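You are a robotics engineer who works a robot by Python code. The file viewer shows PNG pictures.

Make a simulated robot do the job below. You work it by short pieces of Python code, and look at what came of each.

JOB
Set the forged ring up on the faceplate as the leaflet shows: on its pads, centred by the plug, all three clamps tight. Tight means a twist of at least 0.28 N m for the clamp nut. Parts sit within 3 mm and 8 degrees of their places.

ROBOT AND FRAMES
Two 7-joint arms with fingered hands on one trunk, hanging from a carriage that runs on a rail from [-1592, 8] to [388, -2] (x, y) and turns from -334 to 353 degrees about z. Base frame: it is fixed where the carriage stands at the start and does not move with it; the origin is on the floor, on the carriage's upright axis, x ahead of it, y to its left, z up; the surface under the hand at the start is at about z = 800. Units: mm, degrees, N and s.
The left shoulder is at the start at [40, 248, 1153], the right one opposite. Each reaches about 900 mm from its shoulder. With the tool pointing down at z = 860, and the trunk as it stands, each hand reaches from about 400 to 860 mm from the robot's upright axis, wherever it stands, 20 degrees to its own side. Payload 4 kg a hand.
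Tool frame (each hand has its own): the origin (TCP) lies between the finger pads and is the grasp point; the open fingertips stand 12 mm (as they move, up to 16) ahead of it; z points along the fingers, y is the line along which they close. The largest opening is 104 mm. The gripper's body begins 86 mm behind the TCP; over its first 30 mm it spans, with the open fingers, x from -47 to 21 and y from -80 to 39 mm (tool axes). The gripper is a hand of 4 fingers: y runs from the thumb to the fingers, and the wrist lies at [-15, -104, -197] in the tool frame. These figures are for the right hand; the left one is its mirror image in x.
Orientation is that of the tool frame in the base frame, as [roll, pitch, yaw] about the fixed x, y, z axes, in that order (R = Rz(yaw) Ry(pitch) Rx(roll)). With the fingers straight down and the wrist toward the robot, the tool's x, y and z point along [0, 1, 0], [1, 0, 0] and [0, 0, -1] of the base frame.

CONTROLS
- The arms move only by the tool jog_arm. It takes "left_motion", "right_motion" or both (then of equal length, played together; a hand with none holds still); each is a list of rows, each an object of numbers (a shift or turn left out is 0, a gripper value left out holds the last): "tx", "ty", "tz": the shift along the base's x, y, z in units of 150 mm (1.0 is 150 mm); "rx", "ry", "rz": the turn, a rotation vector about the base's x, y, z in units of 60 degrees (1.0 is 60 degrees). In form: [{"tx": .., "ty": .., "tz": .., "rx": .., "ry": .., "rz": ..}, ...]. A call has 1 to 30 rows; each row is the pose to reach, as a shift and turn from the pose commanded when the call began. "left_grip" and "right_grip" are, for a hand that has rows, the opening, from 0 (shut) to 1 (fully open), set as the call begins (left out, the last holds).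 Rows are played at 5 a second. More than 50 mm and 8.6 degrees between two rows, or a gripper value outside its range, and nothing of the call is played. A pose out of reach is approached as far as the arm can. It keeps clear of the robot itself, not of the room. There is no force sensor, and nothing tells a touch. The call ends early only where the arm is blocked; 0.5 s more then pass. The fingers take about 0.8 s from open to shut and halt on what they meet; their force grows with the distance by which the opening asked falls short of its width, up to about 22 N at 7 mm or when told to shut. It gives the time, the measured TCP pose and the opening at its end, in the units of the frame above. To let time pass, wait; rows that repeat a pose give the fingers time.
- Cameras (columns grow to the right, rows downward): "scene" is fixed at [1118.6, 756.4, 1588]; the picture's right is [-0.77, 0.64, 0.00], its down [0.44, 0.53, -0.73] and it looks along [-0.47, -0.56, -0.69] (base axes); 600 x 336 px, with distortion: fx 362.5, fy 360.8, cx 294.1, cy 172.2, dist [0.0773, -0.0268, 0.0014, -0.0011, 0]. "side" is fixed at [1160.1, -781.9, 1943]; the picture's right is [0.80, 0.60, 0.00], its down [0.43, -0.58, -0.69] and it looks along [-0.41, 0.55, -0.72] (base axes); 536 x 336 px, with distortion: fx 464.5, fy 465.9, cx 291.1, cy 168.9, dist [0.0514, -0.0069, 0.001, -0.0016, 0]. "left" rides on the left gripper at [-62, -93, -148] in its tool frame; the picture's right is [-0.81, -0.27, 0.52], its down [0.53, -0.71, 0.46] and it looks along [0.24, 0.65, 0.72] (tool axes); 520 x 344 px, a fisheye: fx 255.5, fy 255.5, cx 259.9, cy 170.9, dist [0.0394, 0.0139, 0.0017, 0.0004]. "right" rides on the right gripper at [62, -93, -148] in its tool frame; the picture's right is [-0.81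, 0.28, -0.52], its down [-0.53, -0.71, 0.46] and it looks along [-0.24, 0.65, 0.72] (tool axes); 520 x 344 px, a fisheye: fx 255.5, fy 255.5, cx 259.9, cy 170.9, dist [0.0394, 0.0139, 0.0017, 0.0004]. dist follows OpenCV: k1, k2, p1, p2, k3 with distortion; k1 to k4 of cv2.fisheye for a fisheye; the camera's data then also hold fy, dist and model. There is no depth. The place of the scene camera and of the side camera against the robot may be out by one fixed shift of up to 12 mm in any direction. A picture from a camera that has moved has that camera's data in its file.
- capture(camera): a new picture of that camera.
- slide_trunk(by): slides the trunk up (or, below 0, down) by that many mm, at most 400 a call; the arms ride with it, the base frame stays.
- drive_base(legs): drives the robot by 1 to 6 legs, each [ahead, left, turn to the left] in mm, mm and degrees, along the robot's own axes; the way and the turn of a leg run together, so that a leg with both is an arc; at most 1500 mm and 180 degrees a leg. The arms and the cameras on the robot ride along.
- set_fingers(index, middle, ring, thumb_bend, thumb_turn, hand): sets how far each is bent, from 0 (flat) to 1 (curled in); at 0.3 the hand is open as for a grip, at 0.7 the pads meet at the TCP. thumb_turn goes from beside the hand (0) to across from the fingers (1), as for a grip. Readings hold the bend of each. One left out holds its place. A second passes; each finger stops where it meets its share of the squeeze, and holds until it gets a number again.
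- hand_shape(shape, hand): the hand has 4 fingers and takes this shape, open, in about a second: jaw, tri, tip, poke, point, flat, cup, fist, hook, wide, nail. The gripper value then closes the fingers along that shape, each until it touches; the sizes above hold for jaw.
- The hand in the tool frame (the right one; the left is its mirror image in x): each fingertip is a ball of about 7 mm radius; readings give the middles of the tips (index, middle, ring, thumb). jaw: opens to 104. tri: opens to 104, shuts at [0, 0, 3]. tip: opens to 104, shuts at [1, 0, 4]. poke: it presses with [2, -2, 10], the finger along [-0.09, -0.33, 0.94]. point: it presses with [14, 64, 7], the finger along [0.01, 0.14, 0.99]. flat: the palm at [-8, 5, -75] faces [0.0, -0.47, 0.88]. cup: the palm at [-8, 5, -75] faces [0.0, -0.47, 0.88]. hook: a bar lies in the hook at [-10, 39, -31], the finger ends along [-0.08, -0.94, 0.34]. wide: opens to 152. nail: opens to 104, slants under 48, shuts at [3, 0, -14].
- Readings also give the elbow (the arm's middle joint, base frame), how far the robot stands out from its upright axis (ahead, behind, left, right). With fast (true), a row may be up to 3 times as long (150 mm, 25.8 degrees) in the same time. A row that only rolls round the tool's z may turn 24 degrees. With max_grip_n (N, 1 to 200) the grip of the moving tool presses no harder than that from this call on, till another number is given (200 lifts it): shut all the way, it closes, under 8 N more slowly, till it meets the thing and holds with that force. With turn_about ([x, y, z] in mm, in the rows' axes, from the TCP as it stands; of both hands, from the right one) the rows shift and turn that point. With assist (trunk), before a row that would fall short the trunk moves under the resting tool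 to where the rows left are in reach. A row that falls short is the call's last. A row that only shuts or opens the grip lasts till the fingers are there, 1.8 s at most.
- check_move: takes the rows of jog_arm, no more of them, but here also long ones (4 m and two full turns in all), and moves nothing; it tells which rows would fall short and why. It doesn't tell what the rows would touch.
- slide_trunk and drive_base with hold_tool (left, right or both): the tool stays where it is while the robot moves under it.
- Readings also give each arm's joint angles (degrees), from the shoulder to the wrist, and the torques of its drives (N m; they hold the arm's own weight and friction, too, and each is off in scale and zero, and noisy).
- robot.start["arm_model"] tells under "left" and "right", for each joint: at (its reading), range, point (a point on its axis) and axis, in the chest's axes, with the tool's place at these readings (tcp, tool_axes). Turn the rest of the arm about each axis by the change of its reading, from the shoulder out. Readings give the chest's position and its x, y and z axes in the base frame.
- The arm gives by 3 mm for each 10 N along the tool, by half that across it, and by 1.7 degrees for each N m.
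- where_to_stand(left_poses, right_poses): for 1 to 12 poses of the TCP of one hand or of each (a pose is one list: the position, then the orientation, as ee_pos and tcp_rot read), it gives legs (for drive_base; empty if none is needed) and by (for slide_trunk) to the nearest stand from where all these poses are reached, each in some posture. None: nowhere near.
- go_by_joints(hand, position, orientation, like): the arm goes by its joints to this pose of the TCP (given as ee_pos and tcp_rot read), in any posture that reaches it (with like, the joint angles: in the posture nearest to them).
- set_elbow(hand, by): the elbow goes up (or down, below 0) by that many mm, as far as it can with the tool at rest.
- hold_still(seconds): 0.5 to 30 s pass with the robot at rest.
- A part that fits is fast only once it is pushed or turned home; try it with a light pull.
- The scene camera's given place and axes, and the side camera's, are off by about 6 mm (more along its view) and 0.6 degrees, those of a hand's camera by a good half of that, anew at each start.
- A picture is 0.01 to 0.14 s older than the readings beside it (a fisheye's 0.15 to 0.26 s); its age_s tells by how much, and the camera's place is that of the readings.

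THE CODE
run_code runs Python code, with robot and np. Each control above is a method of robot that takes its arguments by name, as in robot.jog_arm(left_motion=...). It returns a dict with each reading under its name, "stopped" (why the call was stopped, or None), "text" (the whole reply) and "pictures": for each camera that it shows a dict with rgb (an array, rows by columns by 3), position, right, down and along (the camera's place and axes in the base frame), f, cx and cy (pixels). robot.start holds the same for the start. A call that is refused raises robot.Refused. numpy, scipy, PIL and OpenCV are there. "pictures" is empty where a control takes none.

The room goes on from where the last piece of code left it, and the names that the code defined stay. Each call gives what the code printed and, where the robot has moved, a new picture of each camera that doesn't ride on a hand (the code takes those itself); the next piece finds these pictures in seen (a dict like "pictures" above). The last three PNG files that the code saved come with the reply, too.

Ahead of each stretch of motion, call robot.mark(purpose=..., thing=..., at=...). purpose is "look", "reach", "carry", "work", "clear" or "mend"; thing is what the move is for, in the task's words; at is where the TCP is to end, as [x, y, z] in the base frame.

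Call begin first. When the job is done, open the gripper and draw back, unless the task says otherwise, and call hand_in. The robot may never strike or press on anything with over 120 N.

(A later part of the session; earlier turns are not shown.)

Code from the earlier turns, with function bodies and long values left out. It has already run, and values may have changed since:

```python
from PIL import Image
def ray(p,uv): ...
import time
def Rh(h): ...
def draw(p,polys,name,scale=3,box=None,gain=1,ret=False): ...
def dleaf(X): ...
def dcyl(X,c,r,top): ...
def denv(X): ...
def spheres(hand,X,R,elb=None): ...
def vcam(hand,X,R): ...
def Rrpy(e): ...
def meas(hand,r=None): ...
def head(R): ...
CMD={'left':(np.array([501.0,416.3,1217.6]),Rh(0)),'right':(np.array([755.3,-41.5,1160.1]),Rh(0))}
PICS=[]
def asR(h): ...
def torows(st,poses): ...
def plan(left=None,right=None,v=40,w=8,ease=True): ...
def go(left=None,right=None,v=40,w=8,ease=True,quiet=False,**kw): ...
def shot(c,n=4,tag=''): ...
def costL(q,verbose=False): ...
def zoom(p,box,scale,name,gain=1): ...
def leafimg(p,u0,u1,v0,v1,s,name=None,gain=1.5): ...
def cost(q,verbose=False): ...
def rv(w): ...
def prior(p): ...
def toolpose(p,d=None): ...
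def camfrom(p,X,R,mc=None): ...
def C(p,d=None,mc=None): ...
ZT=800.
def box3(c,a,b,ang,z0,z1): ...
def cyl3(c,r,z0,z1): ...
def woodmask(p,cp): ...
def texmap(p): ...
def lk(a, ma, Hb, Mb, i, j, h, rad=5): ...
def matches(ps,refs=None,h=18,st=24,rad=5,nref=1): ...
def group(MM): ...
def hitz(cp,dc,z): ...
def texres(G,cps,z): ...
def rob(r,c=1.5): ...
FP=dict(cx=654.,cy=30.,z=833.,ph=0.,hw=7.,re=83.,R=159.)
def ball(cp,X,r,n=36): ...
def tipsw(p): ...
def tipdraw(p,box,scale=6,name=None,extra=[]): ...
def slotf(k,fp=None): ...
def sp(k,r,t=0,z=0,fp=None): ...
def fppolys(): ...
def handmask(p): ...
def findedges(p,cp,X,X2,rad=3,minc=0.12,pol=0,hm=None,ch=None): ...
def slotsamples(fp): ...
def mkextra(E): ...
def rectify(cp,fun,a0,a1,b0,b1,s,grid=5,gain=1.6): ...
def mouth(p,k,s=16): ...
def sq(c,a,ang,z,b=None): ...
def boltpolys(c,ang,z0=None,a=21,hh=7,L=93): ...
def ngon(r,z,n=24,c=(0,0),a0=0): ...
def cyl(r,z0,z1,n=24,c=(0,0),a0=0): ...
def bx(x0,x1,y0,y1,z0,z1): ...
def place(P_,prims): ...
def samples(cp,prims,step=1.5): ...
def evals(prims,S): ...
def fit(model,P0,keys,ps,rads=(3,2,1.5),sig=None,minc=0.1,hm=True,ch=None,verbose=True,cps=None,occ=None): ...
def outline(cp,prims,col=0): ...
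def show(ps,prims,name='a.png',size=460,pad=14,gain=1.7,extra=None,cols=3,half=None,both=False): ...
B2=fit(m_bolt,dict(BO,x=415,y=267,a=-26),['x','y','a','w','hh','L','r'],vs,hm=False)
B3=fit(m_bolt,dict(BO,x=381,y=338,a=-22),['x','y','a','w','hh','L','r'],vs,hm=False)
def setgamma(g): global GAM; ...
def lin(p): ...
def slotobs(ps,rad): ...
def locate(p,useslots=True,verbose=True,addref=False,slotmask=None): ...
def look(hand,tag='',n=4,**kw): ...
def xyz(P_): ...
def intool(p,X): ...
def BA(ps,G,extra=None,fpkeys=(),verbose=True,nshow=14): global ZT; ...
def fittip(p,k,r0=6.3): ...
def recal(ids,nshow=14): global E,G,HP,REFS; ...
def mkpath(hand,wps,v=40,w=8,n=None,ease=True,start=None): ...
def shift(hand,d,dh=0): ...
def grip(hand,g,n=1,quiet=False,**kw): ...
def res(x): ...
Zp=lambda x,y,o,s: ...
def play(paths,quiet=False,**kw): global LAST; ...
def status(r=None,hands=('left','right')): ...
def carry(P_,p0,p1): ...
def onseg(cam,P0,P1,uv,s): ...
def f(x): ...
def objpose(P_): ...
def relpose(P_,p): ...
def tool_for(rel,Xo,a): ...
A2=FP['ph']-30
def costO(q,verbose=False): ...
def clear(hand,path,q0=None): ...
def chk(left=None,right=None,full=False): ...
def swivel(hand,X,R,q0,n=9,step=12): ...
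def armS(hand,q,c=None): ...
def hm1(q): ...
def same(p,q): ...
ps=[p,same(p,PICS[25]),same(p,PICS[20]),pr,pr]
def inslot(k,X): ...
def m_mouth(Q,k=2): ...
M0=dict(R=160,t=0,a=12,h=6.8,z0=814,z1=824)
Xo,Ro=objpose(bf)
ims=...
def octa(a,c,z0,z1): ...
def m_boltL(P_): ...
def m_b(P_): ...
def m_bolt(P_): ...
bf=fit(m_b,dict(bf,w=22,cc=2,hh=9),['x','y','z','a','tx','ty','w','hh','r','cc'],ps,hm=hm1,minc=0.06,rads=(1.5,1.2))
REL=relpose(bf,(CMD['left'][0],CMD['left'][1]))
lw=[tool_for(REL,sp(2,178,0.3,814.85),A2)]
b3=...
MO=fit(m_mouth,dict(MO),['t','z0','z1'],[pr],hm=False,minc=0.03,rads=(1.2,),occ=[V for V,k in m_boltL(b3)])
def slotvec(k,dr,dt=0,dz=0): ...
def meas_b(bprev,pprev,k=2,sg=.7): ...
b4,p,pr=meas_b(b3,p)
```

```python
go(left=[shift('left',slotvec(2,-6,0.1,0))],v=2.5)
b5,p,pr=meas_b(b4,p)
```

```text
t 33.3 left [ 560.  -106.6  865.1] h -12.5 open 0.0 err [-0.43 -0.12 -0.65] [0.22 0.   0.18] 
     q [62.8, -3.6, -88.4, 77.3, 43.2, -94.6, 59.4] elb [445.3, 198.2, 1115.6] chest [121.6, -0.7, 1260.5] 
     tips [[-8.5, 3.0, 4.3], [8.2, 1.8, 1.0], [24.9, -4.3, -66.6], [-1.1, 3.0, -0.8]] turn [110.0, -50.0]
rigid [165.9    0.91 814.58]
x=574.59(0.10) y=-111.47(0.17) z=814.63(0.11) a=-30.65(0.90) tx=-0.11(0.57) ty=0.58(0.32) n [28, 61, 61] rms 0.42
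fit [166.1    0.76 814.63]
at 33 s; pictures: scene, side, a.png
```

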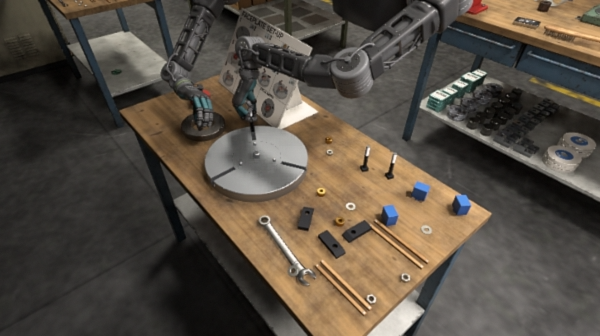

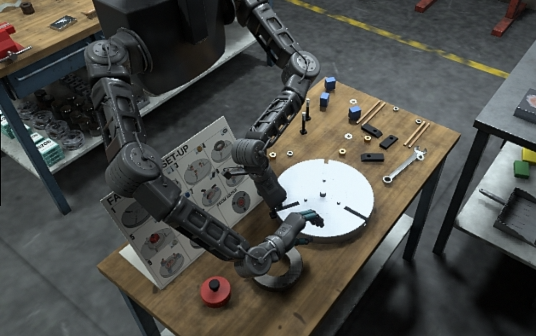

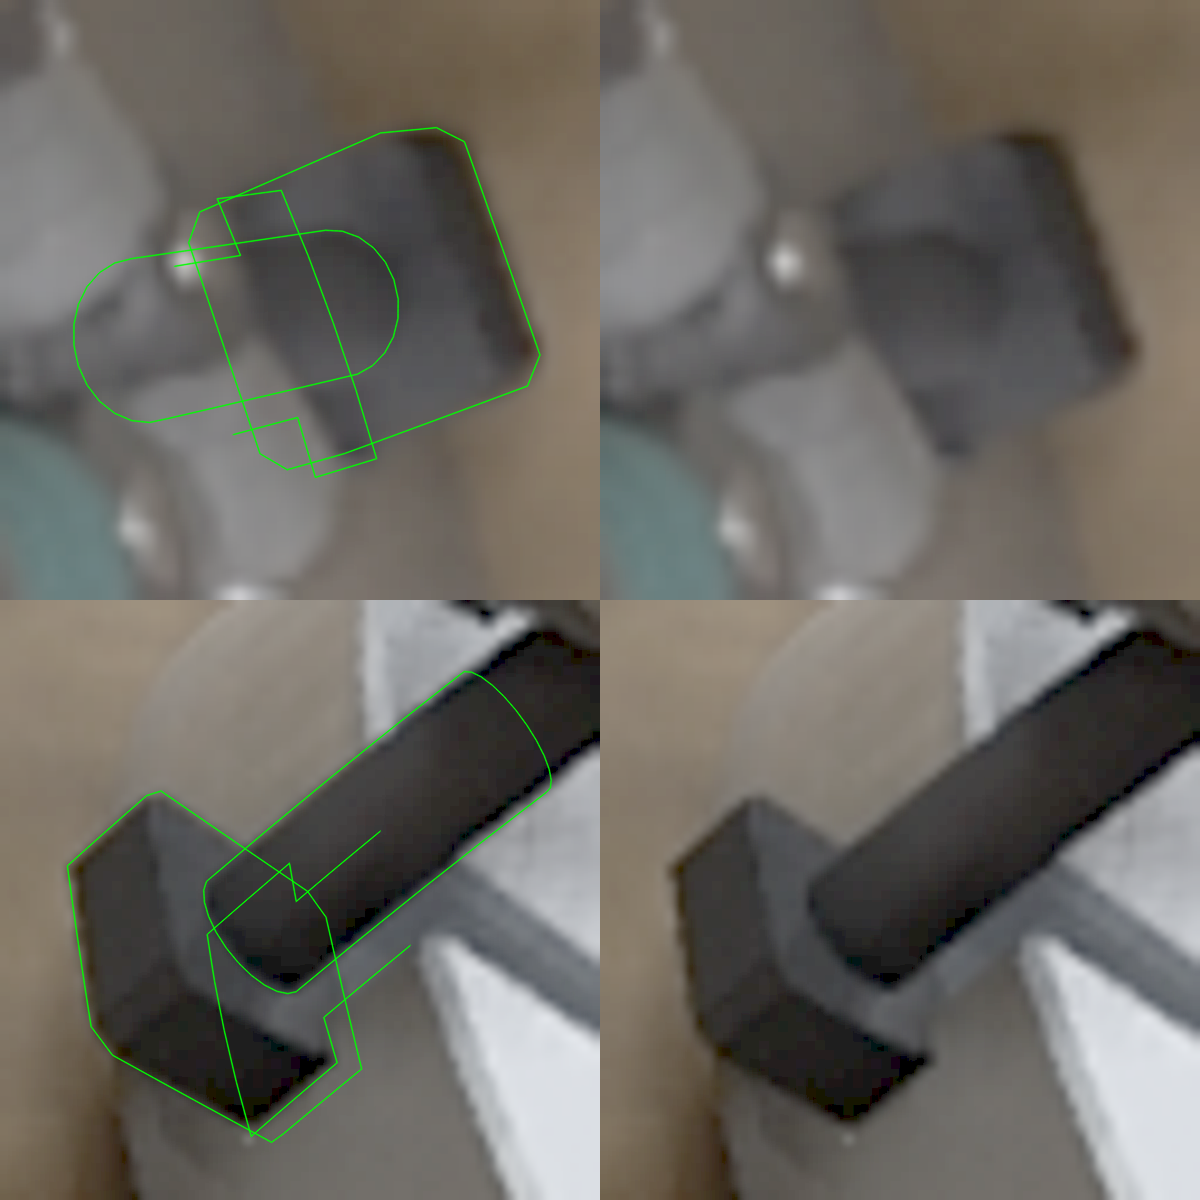

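```python
go(left=[shift('left',slotvec(2,-21,-0.3,0.15))],v=5)
def m_stud(P_): return place(P_,[(cyl(P_['r'],P_.get('s0',23),P_.get('s1',38)),'hull'),(cyl(9,P_.get('s0',23)-5,P_.get('s0',23)+0.5),'occ'),(cyl(9,P_.get('s1',38)-1,P_.get('s1',38)+5),'occ')])
pprev=p; p=look('left','bolt',8); pr=look('right','observer',8,verbose=False)
b6=carry(b5,pprev,p); print(inslot(2,xyz(b6)))
show([p,pr],m_boltL(b6)+m_mouth(MO),'a.png',cols=2,size=600,gain=2.3,pad=6,both=True)
```

```text
t 35.0 left [570.4 -87.6 866.2] h -12.6 open 0.0 err [-0.34  0.58  0.3 ] [0.22 0.   0.08] 
     q [63.0, -0.6, -87.9, 79.1, 43.3, -94.2, 58.2] elb [449.5, 216.2, 1116.1] chest [121.5, -0.8, 1260.5] 
     tips [[-8.5, 3.0, 4.3], [9.3, 3.5, 1.5], [24.9, -4.3, -66.6], [-1.1, 3.8, -0.9]] turn [110.0, -60.0]
pic 35 tex 94 edges 31 rms 0.60 tool [570.24 -88.42 865.79] -cmd [-0.51 -0.24 -0.11] sd [0.08 0.11 0.1 ] rot [0.19 0.01 0.17]
[145.8   -0.23 814.84]
at 35 s; pictures: scene, side, a.png
```

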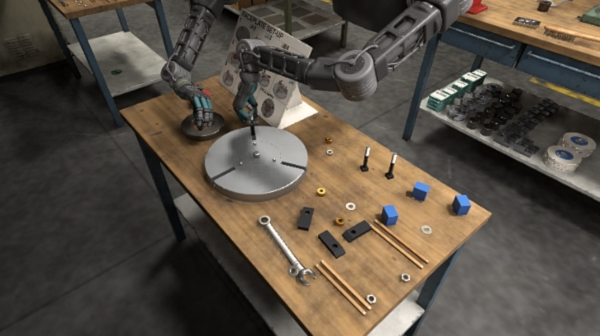

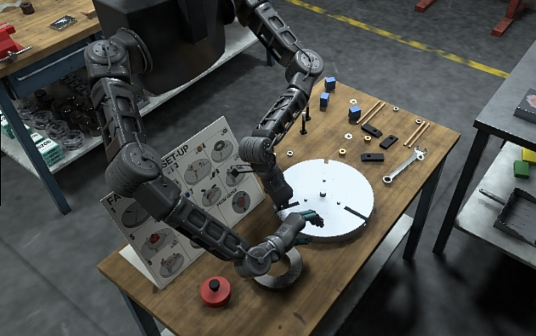

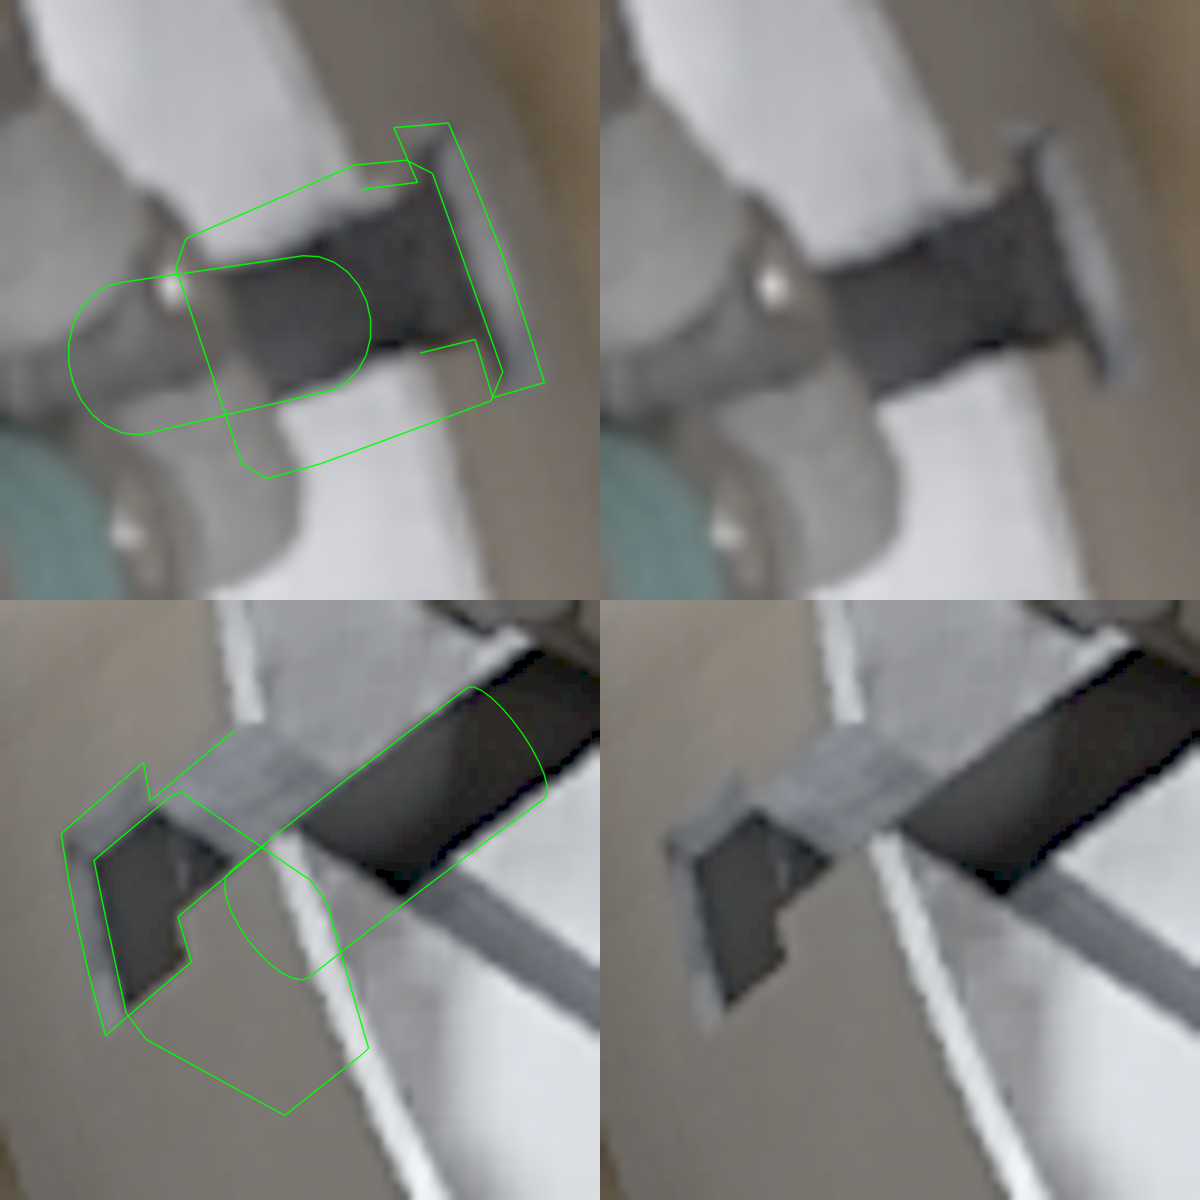

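```python
go(left=[shift('left',slotvec(2,-57,0.1,0))],v=8)
pprev=p; p=look('left','bolt',8); pr=look('right','observer',8,verbose=False)
b7=carry(b6,pprev,p); print(inslot(2,xyz(b7)))
endp=[(np.array([sp(2,r,t*FP['hw'],FP['z']) for r,t in ((120,1),(FP['re'],1),(FP['re'],-1),(120,-1))]),1)]
show([p,pr],m_boltL(b7),'a.png',cols=2,size=600,gain=2.3,pad=10,both=True,extra=endp)
```

```text
t 37.3 left [599.8 -39.1 864.8] h -12.8 open 0.0 err [ 0.29 -0.13 -1.1 ] [ 0.25  0.09 -0.09] 
     q [63.5, 6.4, -86.4, 82.0, 43.7, -92.3, 54.2] elb [452.6, 252.4, 1115.7] chest [121.4, -0.8, 1260.5] 
     tips [[-8.5, 3.0, 4.3], [9.3, 3.5, 1.5], [24.9, -4.3, -66.6], [-1.1, 3.8, -0.9]] turn [110.0, -70.0]
pic 37 tex 78 edges 46 rms 0.66 tool [599.36 -39.52 865.46] -cmd [-0.15 -0.54 -0.44] sd [0.07 0.09 0.11] rot [0.17 0.02 0.13]
[ 88.92   0.33 814.51]
at 37 s; pictures: scene, side, a.png
```

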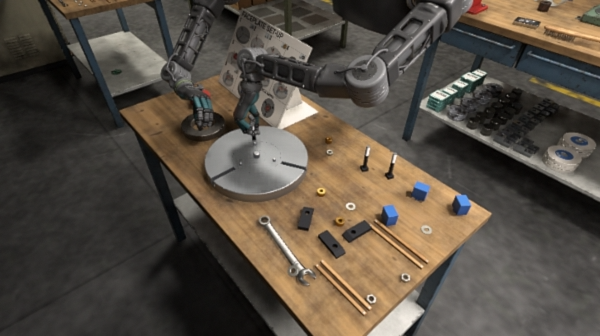

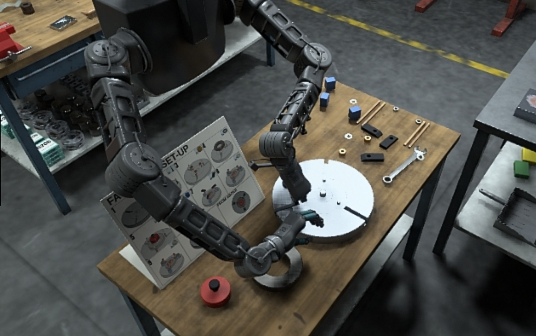

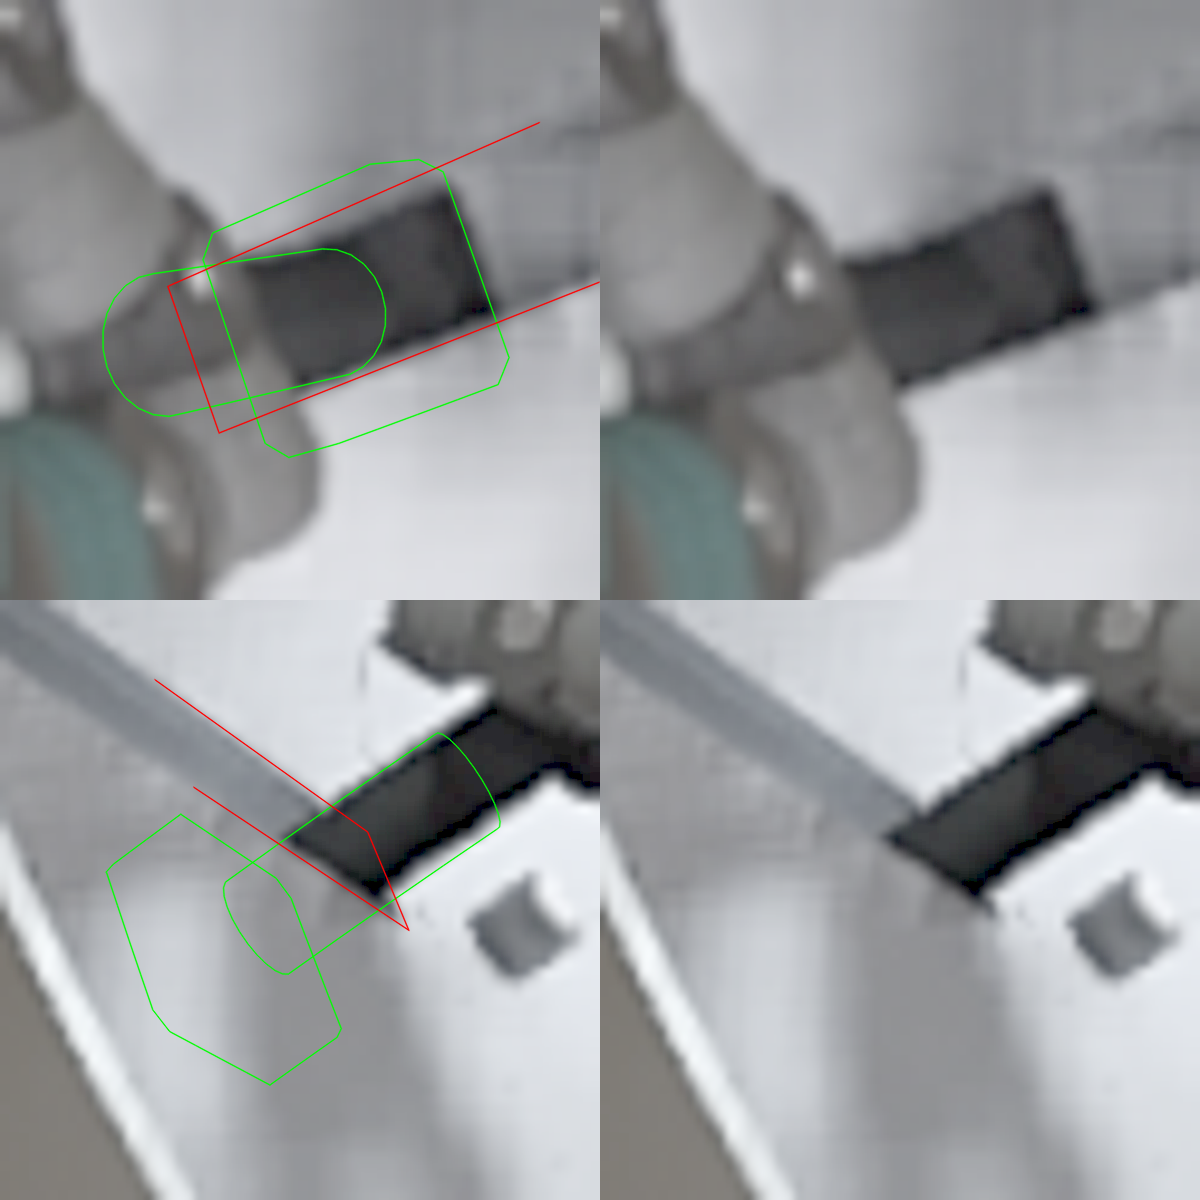

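```python
go(left=[shift('left',slotvec(2,-2.2,0,0))],v=3,ease=False,quiet=True)
robot.mark(purpose='clear',thing='first T-bolt',at=(CMD['left'][0]+[0,0,70]).tolist())
LAST=robot.set_fingers(thumb_bend=0.5,hand='left'); status(hands=['left']); print(LAST['left_bend'])
p=look('left','thumb off',4); pr=look('right','observer',8,verbose=False)
b8=dict(b7,**dict(zip('xyz',sp(2,88,0.2,814.3))),tx=0,ty=0)
show([p,pr],m_bolt(b8),'a.png',cols=2,size=600,gain=2.3,pad=10,both=True,extra=endp)
```

```text
t 39.2 left [600.1 -37.2 868.6] h -12.7 open 12.1 err [-0.51 -0.13  2.7 ] [ 0.12 -0.27 -0.  ] 
     q [63.6, 6.9, -86.3, 82.7, 43.6, -92.4, 54.3] elb [453.8, 256.7, 1118.2] chest [121.5, -0.4, 1260.6] 
     tips [[-5.0, -7.7, -1.4], [10.4, -5.0, -3.6], [24.9, -4.3, -66.6], [4.9, -33.1, 3.1]] turn None
[0.75, 0.75, 1.0, 0.58, 1.0]
pic 39 tex 75 edges 55 rms 0.66 tool [600.58 -37.28 867.98] -cmd [-0.04 -0.21  2.08] sd [0.06 0.09 0.1 ] rot [ 0.09 -0.3   0.13]
at 39 s; pictures: scene, side, a.png
```

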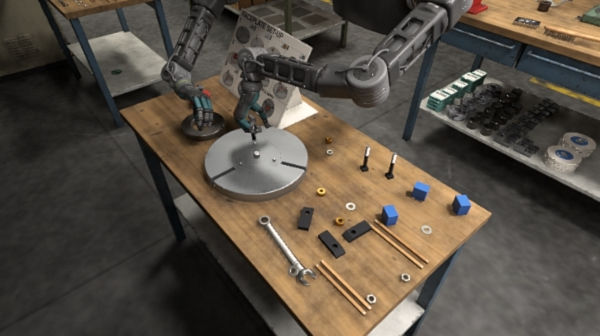

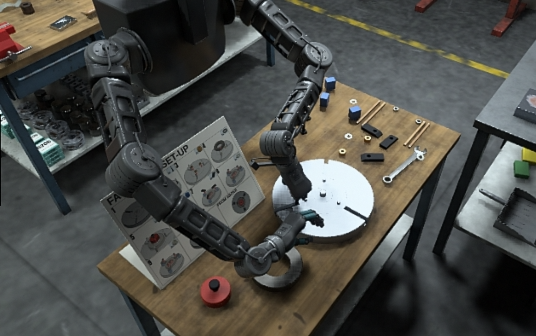

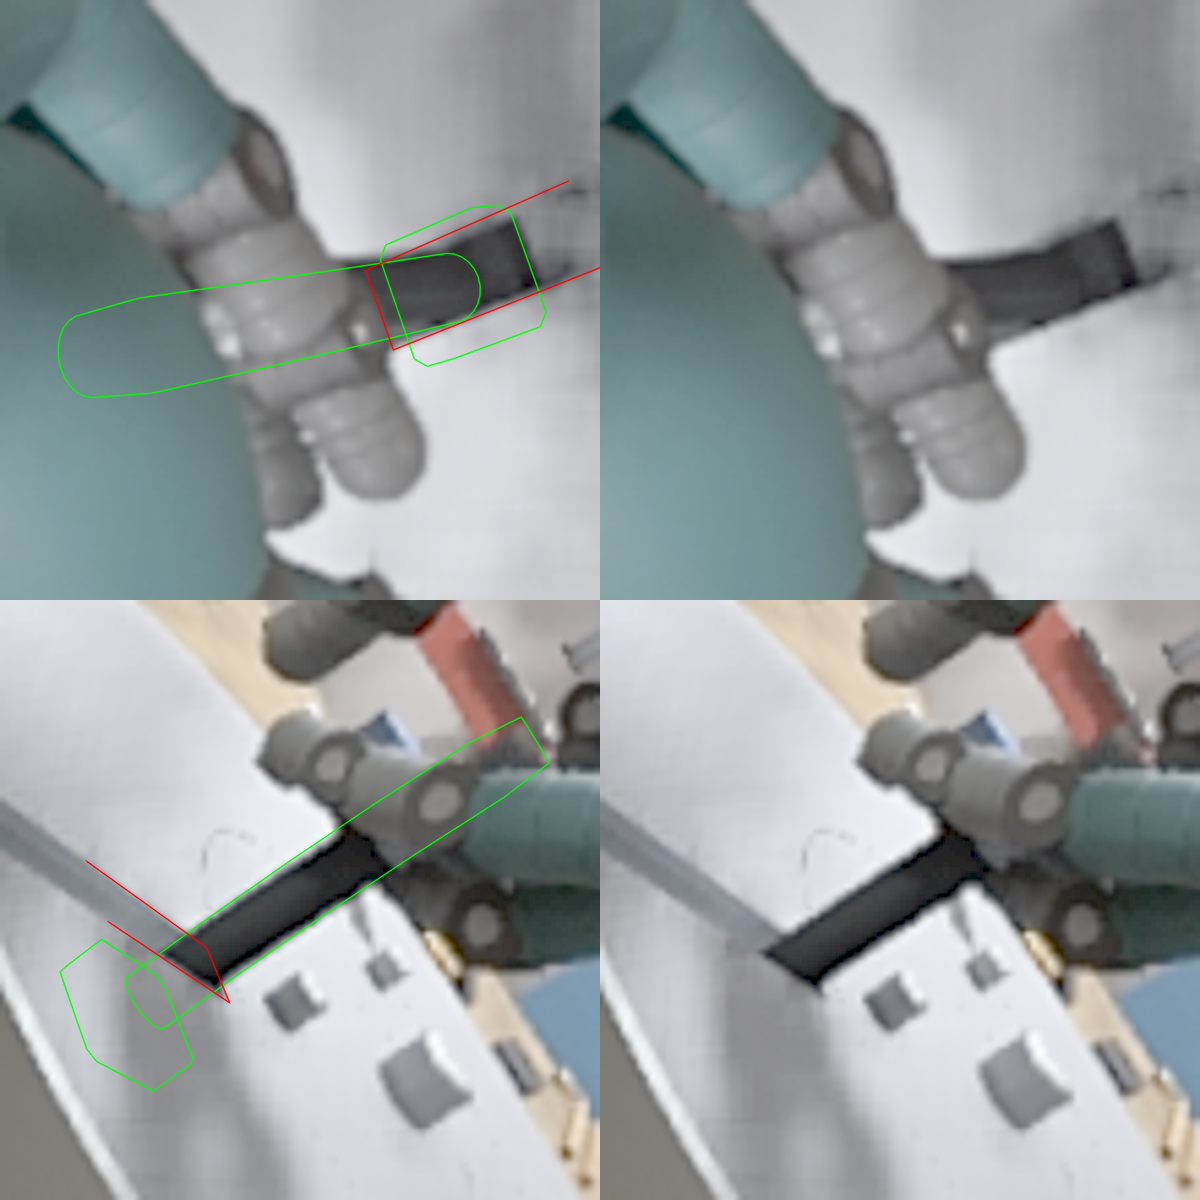

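```python
go(left=[shift('left',(0,0,30))],v=8,ease=False)
go(left=[shift('left',(0,0,45))],v=15)
p=look('left','off bolt',4); pr=look('right','observer',8,verbose=False)
show([p,pr],m_bolt(b8),'a.png',cols=2,size=600,gain=2.3,pad=10,both=True,extra=endp)
```

```text
t 40.4 left [599.4 -37.1 894. ] h -12.8 open 15.3 err [-1.21 -0.03 -1.9 ] [ 0.03  0.07 -0.02] 
     q [65.6, 7.6, -85.2, 84.9, 45.7, -94.7, 54.3] elb [459.3, 261.7, 1130.8] chest [120.0, -0.9, 1262.4] 
     tips [[-6.6, -5.4, -0.4], [9.5, -7.0, -2.4], [24.9, -4.3, -66.6], [4.9, -33.1, 3.1]] turn [110.0, -80.0]
t 41.9 left [599.5 -37.  940.5] h -12.8 open 11.1 err [-1.11  0.07 -0.4 ] [-0.   -0.02 -0.04] 
     q [68.4, 7.9, -81.9, 87.8, 48.1, -99.5, 53.8] elb [466.5, 262.2, 1146.7] chest [120.4, -0.9, 1262.5] 
     tips [[-4.7, -10.0, -1.7], [10.2, -7.8, -4.0], [24.9, -4.3, -66.6], [4.9, -33.1, 3.1]] turn [120.0, -80.0]
pic 41 tex 117 edges 53 rms 0.65 tool [601.16 -36.52 940.15] -cmd [ 0.54  0.55 -0.75] sd [0.07 0.09 0.06] rot [-0.04 -0.07  0.02]
at 42 s; pictures: scene, side, a.png
```

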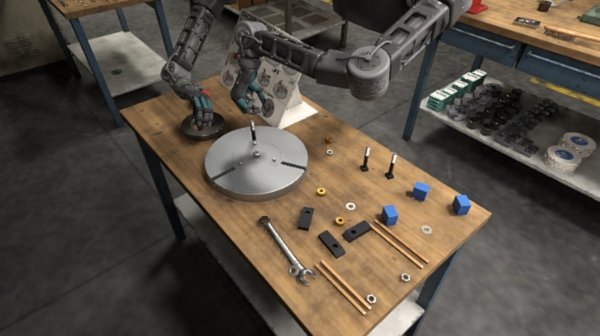

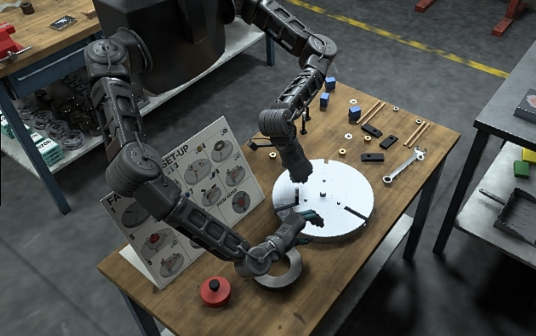

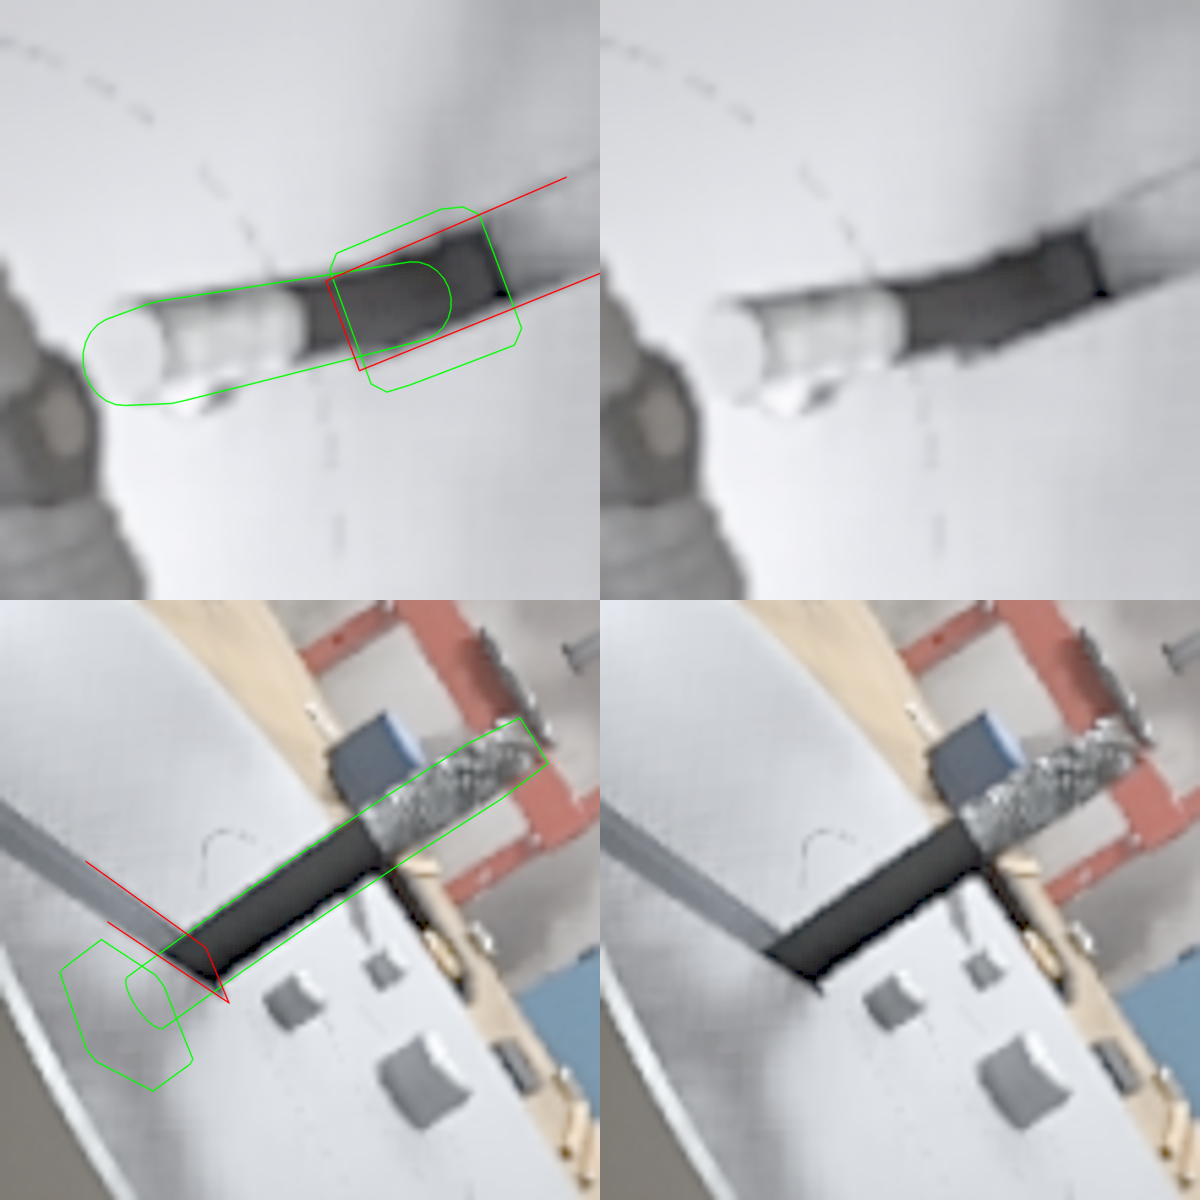

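```python
t0=time.time()
PICS[39]['wcmd']=0.01
recal([0,1,4,5,8,9,10,11,15,16,17,20,25,26,27,29,35,37,41],nshow=12); print(time.time()-t0)
for i in (8,10,15,17,20,25):
    fit(lambda Q:m_mouth(Q,1),dict(M0,a=11.75),['t','z0'],[PICS[i]],hm=True,minc=0.02,rads=(1.5,1.2))
for i in (16,26): fit(m_mouth,dict(M0,a=11.75),['t','z0','z1'],[PICS[i]],hm=False,minc=0.02,rads=(1.5,1.2))
BO=dict(z=ZT,w=21.8,hh=9.05,r=5.85,L=94.,cc=2.,tx=0,ty=0)
vs=[PICS[i] for i in (15,17,20,10,8)]
B2=fit(m_bolt,dict(BO,x=B2['x'],y=B2['y'],a=B2['a']),['x','y','a'],vs,hm=False,minc=0.05)
B3=fit(m_bolt,dict(BO,x=B3['x'],y=B3['y'],a=B3['a']),['x','y','a'],[PICS[i] for i in (8,0,4)],hm=False,minc=0.05)
print(chk(left=[((480,200,980),-25),((414,266,930),-25),((414,266,840),-25),((414,266,870),-25),((570,185,860),-60),((613,109,855),-60)]))
for h0 in (-20,-45,-60,-80): print(h0,chk(left=[((480,200,980),-25),((380,337,930),h0),((380,337,840),h0),((400,320,900),h0),((700,200,900),h0+20),((836,32,855),h0+20),((745,32,855),h0+20)]))
```

```text
rms [0.56, 0.65, 0.85, 0.04, 0.45, 0.42] ZT 799.97 +- 0.37
MC {'left': array([ 2.96,  2.87, -1.34, -0.27, -0.03, -0.01]), 'right': array([ 2.39,  3.87,  1.41, -0.05, -0.17, -0.39])} 
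 sd [0.34 0.37 0.46 0.02 0.03 0.04 0.36 0.37 0.52 0.05 0.05 0.05]
{'cx': 657.72, 'cy': 32.16, 'z': 835.88, 'ph': -0.28, 'hw': 6.77, 're': 81.71, 'R': 159.0} [0.29 0.29 0.38 0.05 0.03 0.11]
11 right leaflet mid [ 0.47  1.08  0.37 -0.11  0.06  0.08] tool-cmd [-1.    0.62  1.18]
15 left at b1 rest [ 0.22 -0.03  0.29 -0.02  0.04  0.01] tool-cmd [ 1.29 -1.43  0.04]
16 right leaflet near rest [-0.14 -0.08 -0.32  0.05 -0.02 -0.02] tool-cmd [-0.11  0.19  0.69]
17 left b1 gripped [-0.31 -0.51  0.41  0.   -0.04 -0.02] tool-cmd [ 0.63 -1.23 -0.1 ]
20 left b1 lifted [-0.48  0.    0.15  0.04  0.07 -0.06] tool-cmd [ 0.2  -0.42 -0.11]
25 left b1 upright [-0.08  0.54 -0.16  0.04 -0.01  0.08] tool-cmd [ 0.07  0.37 -0.21]
26 right observer [-0.38  0.06 -0.07  0.03 -0.01 -0.  ] tool-cmd [-0.98  0.02  0.1 ]
27 left b1 before mouth [ 0.52  0.52  0.66  0.06 -0.09  0.04] tool-cmd [-0.08 -0.23  0.4 ]
29 left b1 at mouth [ 0.07 -0.21 -0.04 -0.06  0.03 -0.18] tool-cmd [-0.47 -0.52 -0.8 ]
35 left bolt [-0.22 -0.14 -0.13 -0.01  0.05  0.03] tool-cmd [-0.62 -0.43 -0.32]
37 left bolt [-0.14 -0.66  0.14 -0.04 -0.05  0.07] tool-cmd [-0.42 -0.86 -0.54]
41 left off bolt [ 0.81  0.68 -0.51  0.02 -0.02  0.01] tool-cmd [ 0.25  0.24 -0.8 ]
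20.306111574172974
t=-0.06(0.47) z0=812.86(0.75) n [19] rms 0.86
t=0.45(0.31) z0=813.76(0.43) n [21] rms 0.52
t=0.26(0.29) z0=813.76(0.26) n [23] rms 0.59
t=0.30(0.25) z0=813.97(0.27) n [23] rms 0.45
t=0.65(0.29) z0=813.87(0.31) n [27] rms 0.66
t=0.70(0.47) z0=813.64(0.69) n [25] rms 0.60
t=0.29(0.16) z0=814.03(0.18) z1=824.02(0.28) n [33] rms 0.53
t=0.73(0.17) z0=814.42(0.18) z1=824.27(0.23) n [35] rms 0.63
x=414.06(0.04) y=265.34(0.04) a=-26.00(0.47) n [79, 79, 52, 46, 35] rms 0.82
x=380.54(0.16) y=336.94(0.16) a=-19.69(2.02) n [17, 32, 15] rms 0.54
left hand would fall short: row 1, 2, 3, 4 (row 1: joint 4 at its end (1 is at the shoulder); short by 35.0 mm and 4.0 degrees; another posture of the arm reaches the last pose; with assist the robot looks for a place from which the rows are in reach)
-20 left hand would fall short: row 1, 2, 3, 4, 5 (row 1: joint 4 at its end (1 is at the shoulder); short by 35.0 mm and 4.0 degrees; another posture of the arm reaches the last pose; with assist the robot looks for a place from which the rows are in reach)
-45 left hand would fall short: row 1, 2, 3, 4 (row 1: joint 4 at its end (1 is at the shoulder); short by 35.0 mm and 4.0 degrees; another posture of the arm reaches the last pose; with assist the robot looks for a place from which the rows are in reach)
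-60 left hand would fall short: row 1, 2, 3 (row 1: joint 4 at its end (1 is at the shoulder); short by 35.0 mm and 4.0 degrees; another posture of the arm reaches the last pose; with assist the robot looks for a place from which the rows are in reach)
-80 left hand would fall short: row 1, 2 (row 1: joint 4 at its end (1 is at the shoulder); short by 35.0 mm and 4.0 degrees; another posture of the arm reaches the last pose; with assist the robot looks for a place from which the rows are in reach)
at 42 s; pictures: scene, side
```

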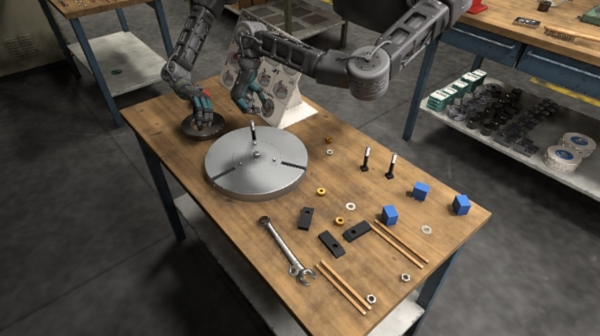

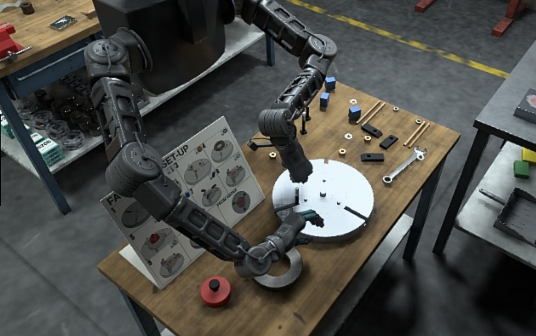

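```python
a2=B2['a']-90
print(chk(left=[((520,130,950),-65),((414,266,920),a2),((414,266,840),a2),((414,266,860),a2),((500,230,860),-85),((570,185,858),-60),((613,109,858),-60)]))
a3=B3['a']-90
for hh_ in (0,-20,-45): print(hh_,chk(left=[((520,130,950),-65),((380,337,920),a3),((380,337,840),a3),((400,320,880),a3),((700,200,900),-40),((836,32,880),hh_),((836,32,858),hh_),((745,32,858),hh_)]))
```

```text
every row is in reach
0 every row is in reach
-20 every row is in reach
-45 every row is in reach
at 42 s; pictures: scene, side
```

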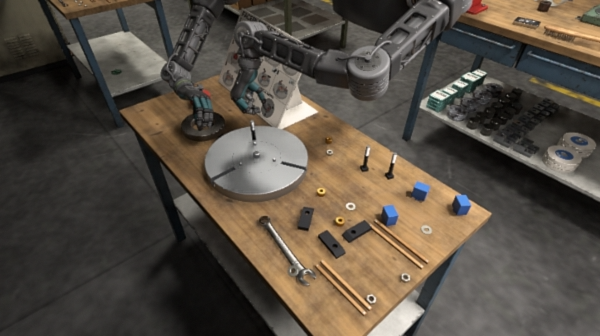

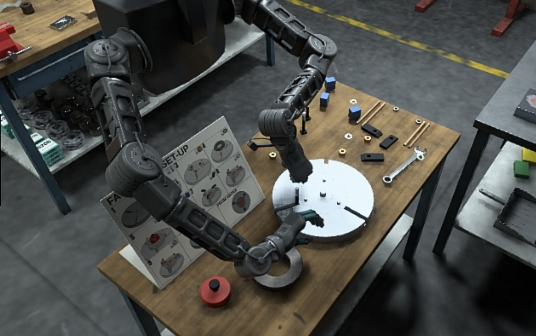

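```python
a2=B2['a']-90
Xg=np.array([B2['x'],B2['y'],844.])-Rh(a2)@[-0.8,0,0]
robot.mark(purpose='reach',thing='second T-bolt',at=Xg.tolist())
go(left=[((590,-10,955),CMD['left'][1]),((520,130,955),-65),((Xg[0],Xg[1],922),a2)],left_grip=0.4)
LAST=robot.hand_shape(shape='tip',hand='left'); status(hands=['left'])
p=look('left','over b2',addref=True)
B2=fit(m_bolt,B2,['x','y','a'],[p,PICS[15],PICS[17],PICS[20]],hm=False,minc=0.05)
B3=fit(m_bolt,B3,['x','y','a'],[p,PICS[8],PICS[4]],hm=False,minc=0.05)
draw(C(p),outline(C(p),m_bolt(B2))+outline(C(p),m_bolt(B3)),'a.png',2.5)
```

```text
t 45.6 left [416.  265.1 920.7] h -115.7 open 39.0 err [ 1.22  0.12 -1.3 ] [-0.27 -0.09  0.3 ] 
     q [49.0, 83.8, -73.0, 126.5, 110.8, -65.5, -85.3] elb [214.4, 568.1, 1227.6] chest [120.4, -0.9, 1262.1] 
     tips [[-8.2, 28.3, 4.9], [7.2, 28.4, 4.8], [24.4, -7.5, -55.2], [0.3, -29.7, 3.8]] turn [140.0, -60.0]
t 46.5 left [416.2 265.1 920.7] h -115.7 open 95.8 err [ 1.42  0.12 -1.3 ] [-0.18 -0.14  0.3 ] 
     q [49.0, 83.8, -73.0, 126.5, 110.8, -65.5, -85.2] elb [214.4, 568.1, 1227.6] chest [120.4, -0.9, 1262.0] 
     tips [[-0.2, 56.8, 2.8], [9.4, -4.3, -45.4], [24.4, -7.5, -55.2], [-0.3, -58.2, 1.6]] turn None
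pic 43 tex 146 edges 30 rms 0.60 tool [414.55 264.75 921.37] -cmd [-0.23 -0.24 -0.63] sd [0.08 0.09 0.08] rot [-0.18 -0.13  0.29]
x=414.09(0.04) y=265.28(0.04) a=-26.02(0.51) n [70, 79, 80, 52] rms 0.86
x=380.39(0.09) y=337.13(0.10) a=-20.86(1.10) n [50, 17, 15] rms 0.57
at 48 s; pictures: scene, side, a.png
```

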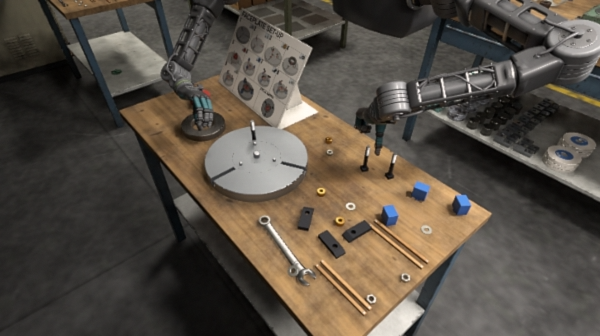

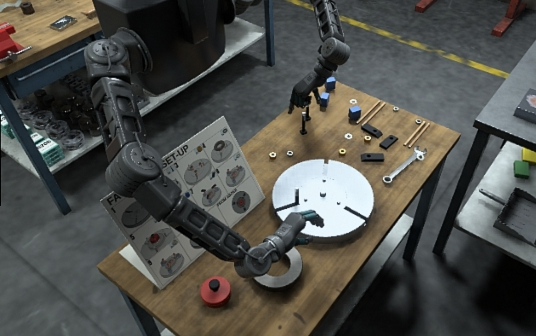

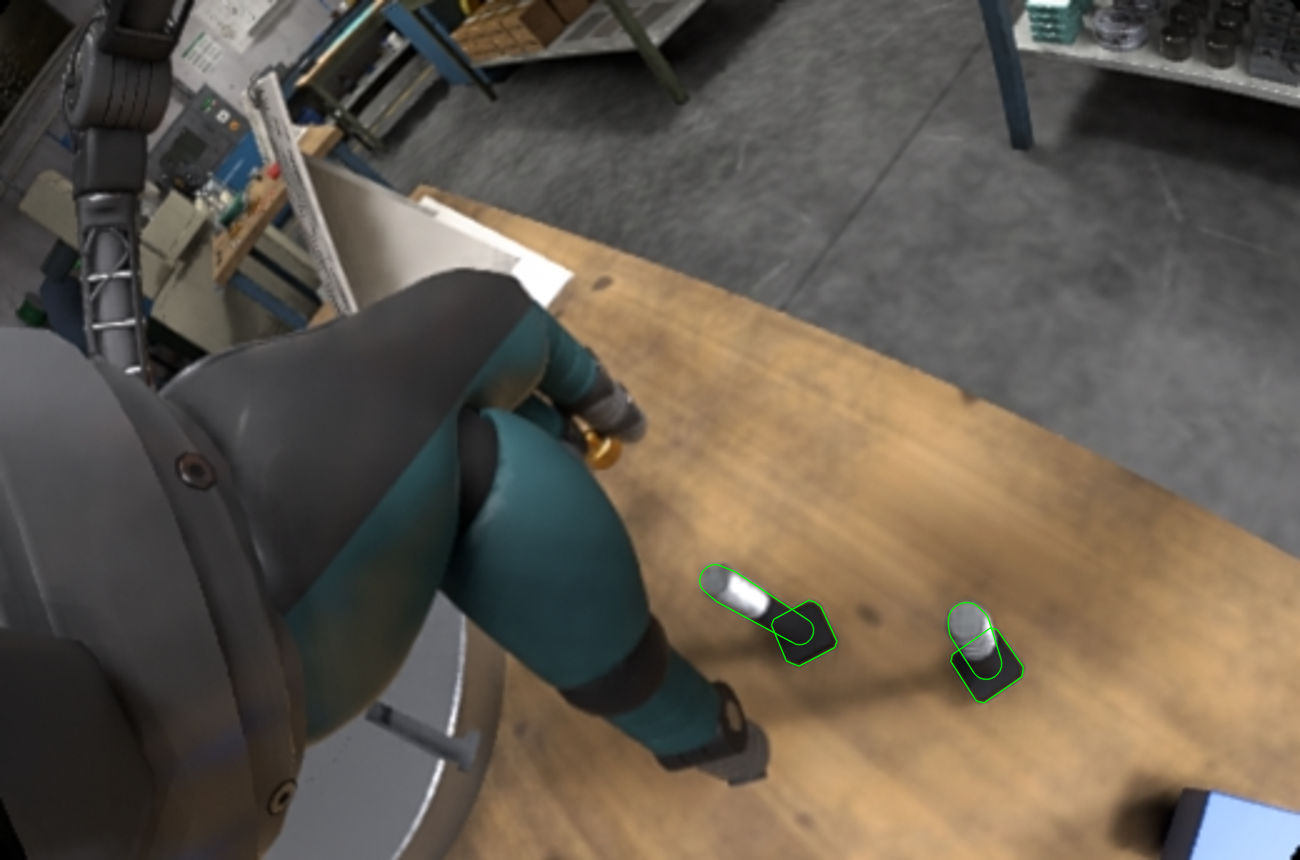

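```python
cp0=camfrom(PICS[20],np.zeros(3),np.eye(3))
def onx(cp,uv,x):
    d=ray(cp,uv)[0]; return cp['position']+d*(x-cp['position'][0])/d[0]
print('PIP',onx(cp0,Zp(380,170,(220,150),11),-16),'DIP',onx(cp0,Zp(590,470,(220,150),11),-15))
print('open PIP/DIP',onx(cp0,Zp(358,85,(200,140),7),-16),onx(cp0,Zp(470,220,(200,140),7),-15),PICS[15]['tips'][0])
sc=shot('scene',8); sd_=shot('side',8); pr=shot('right',4); pr['prior']=PICS[26]['prior']; pr['d']=PICS[26]['d']
a=draw(C(sc),[],None,10,(340,95,410,165),1.7,True); b_=draw(C(sd_),[],None,10,(275,65,345,135),1.7,True)
Image.fromarray(np.hstack([a,b_])).save('a.png')
zoom(pr,(110,0,230,70),11,'b.png',1.8)
```

```text
PIP [-16.    25.05 -28.84] DIP [-15.    12.23  -8.53]
open PIP/DIP [-16.    41.06 -25.72] [-15.    36.44  -3.58] [-8.  23.1  4. ]
at 58 s; pictures: a.png, b.png
```

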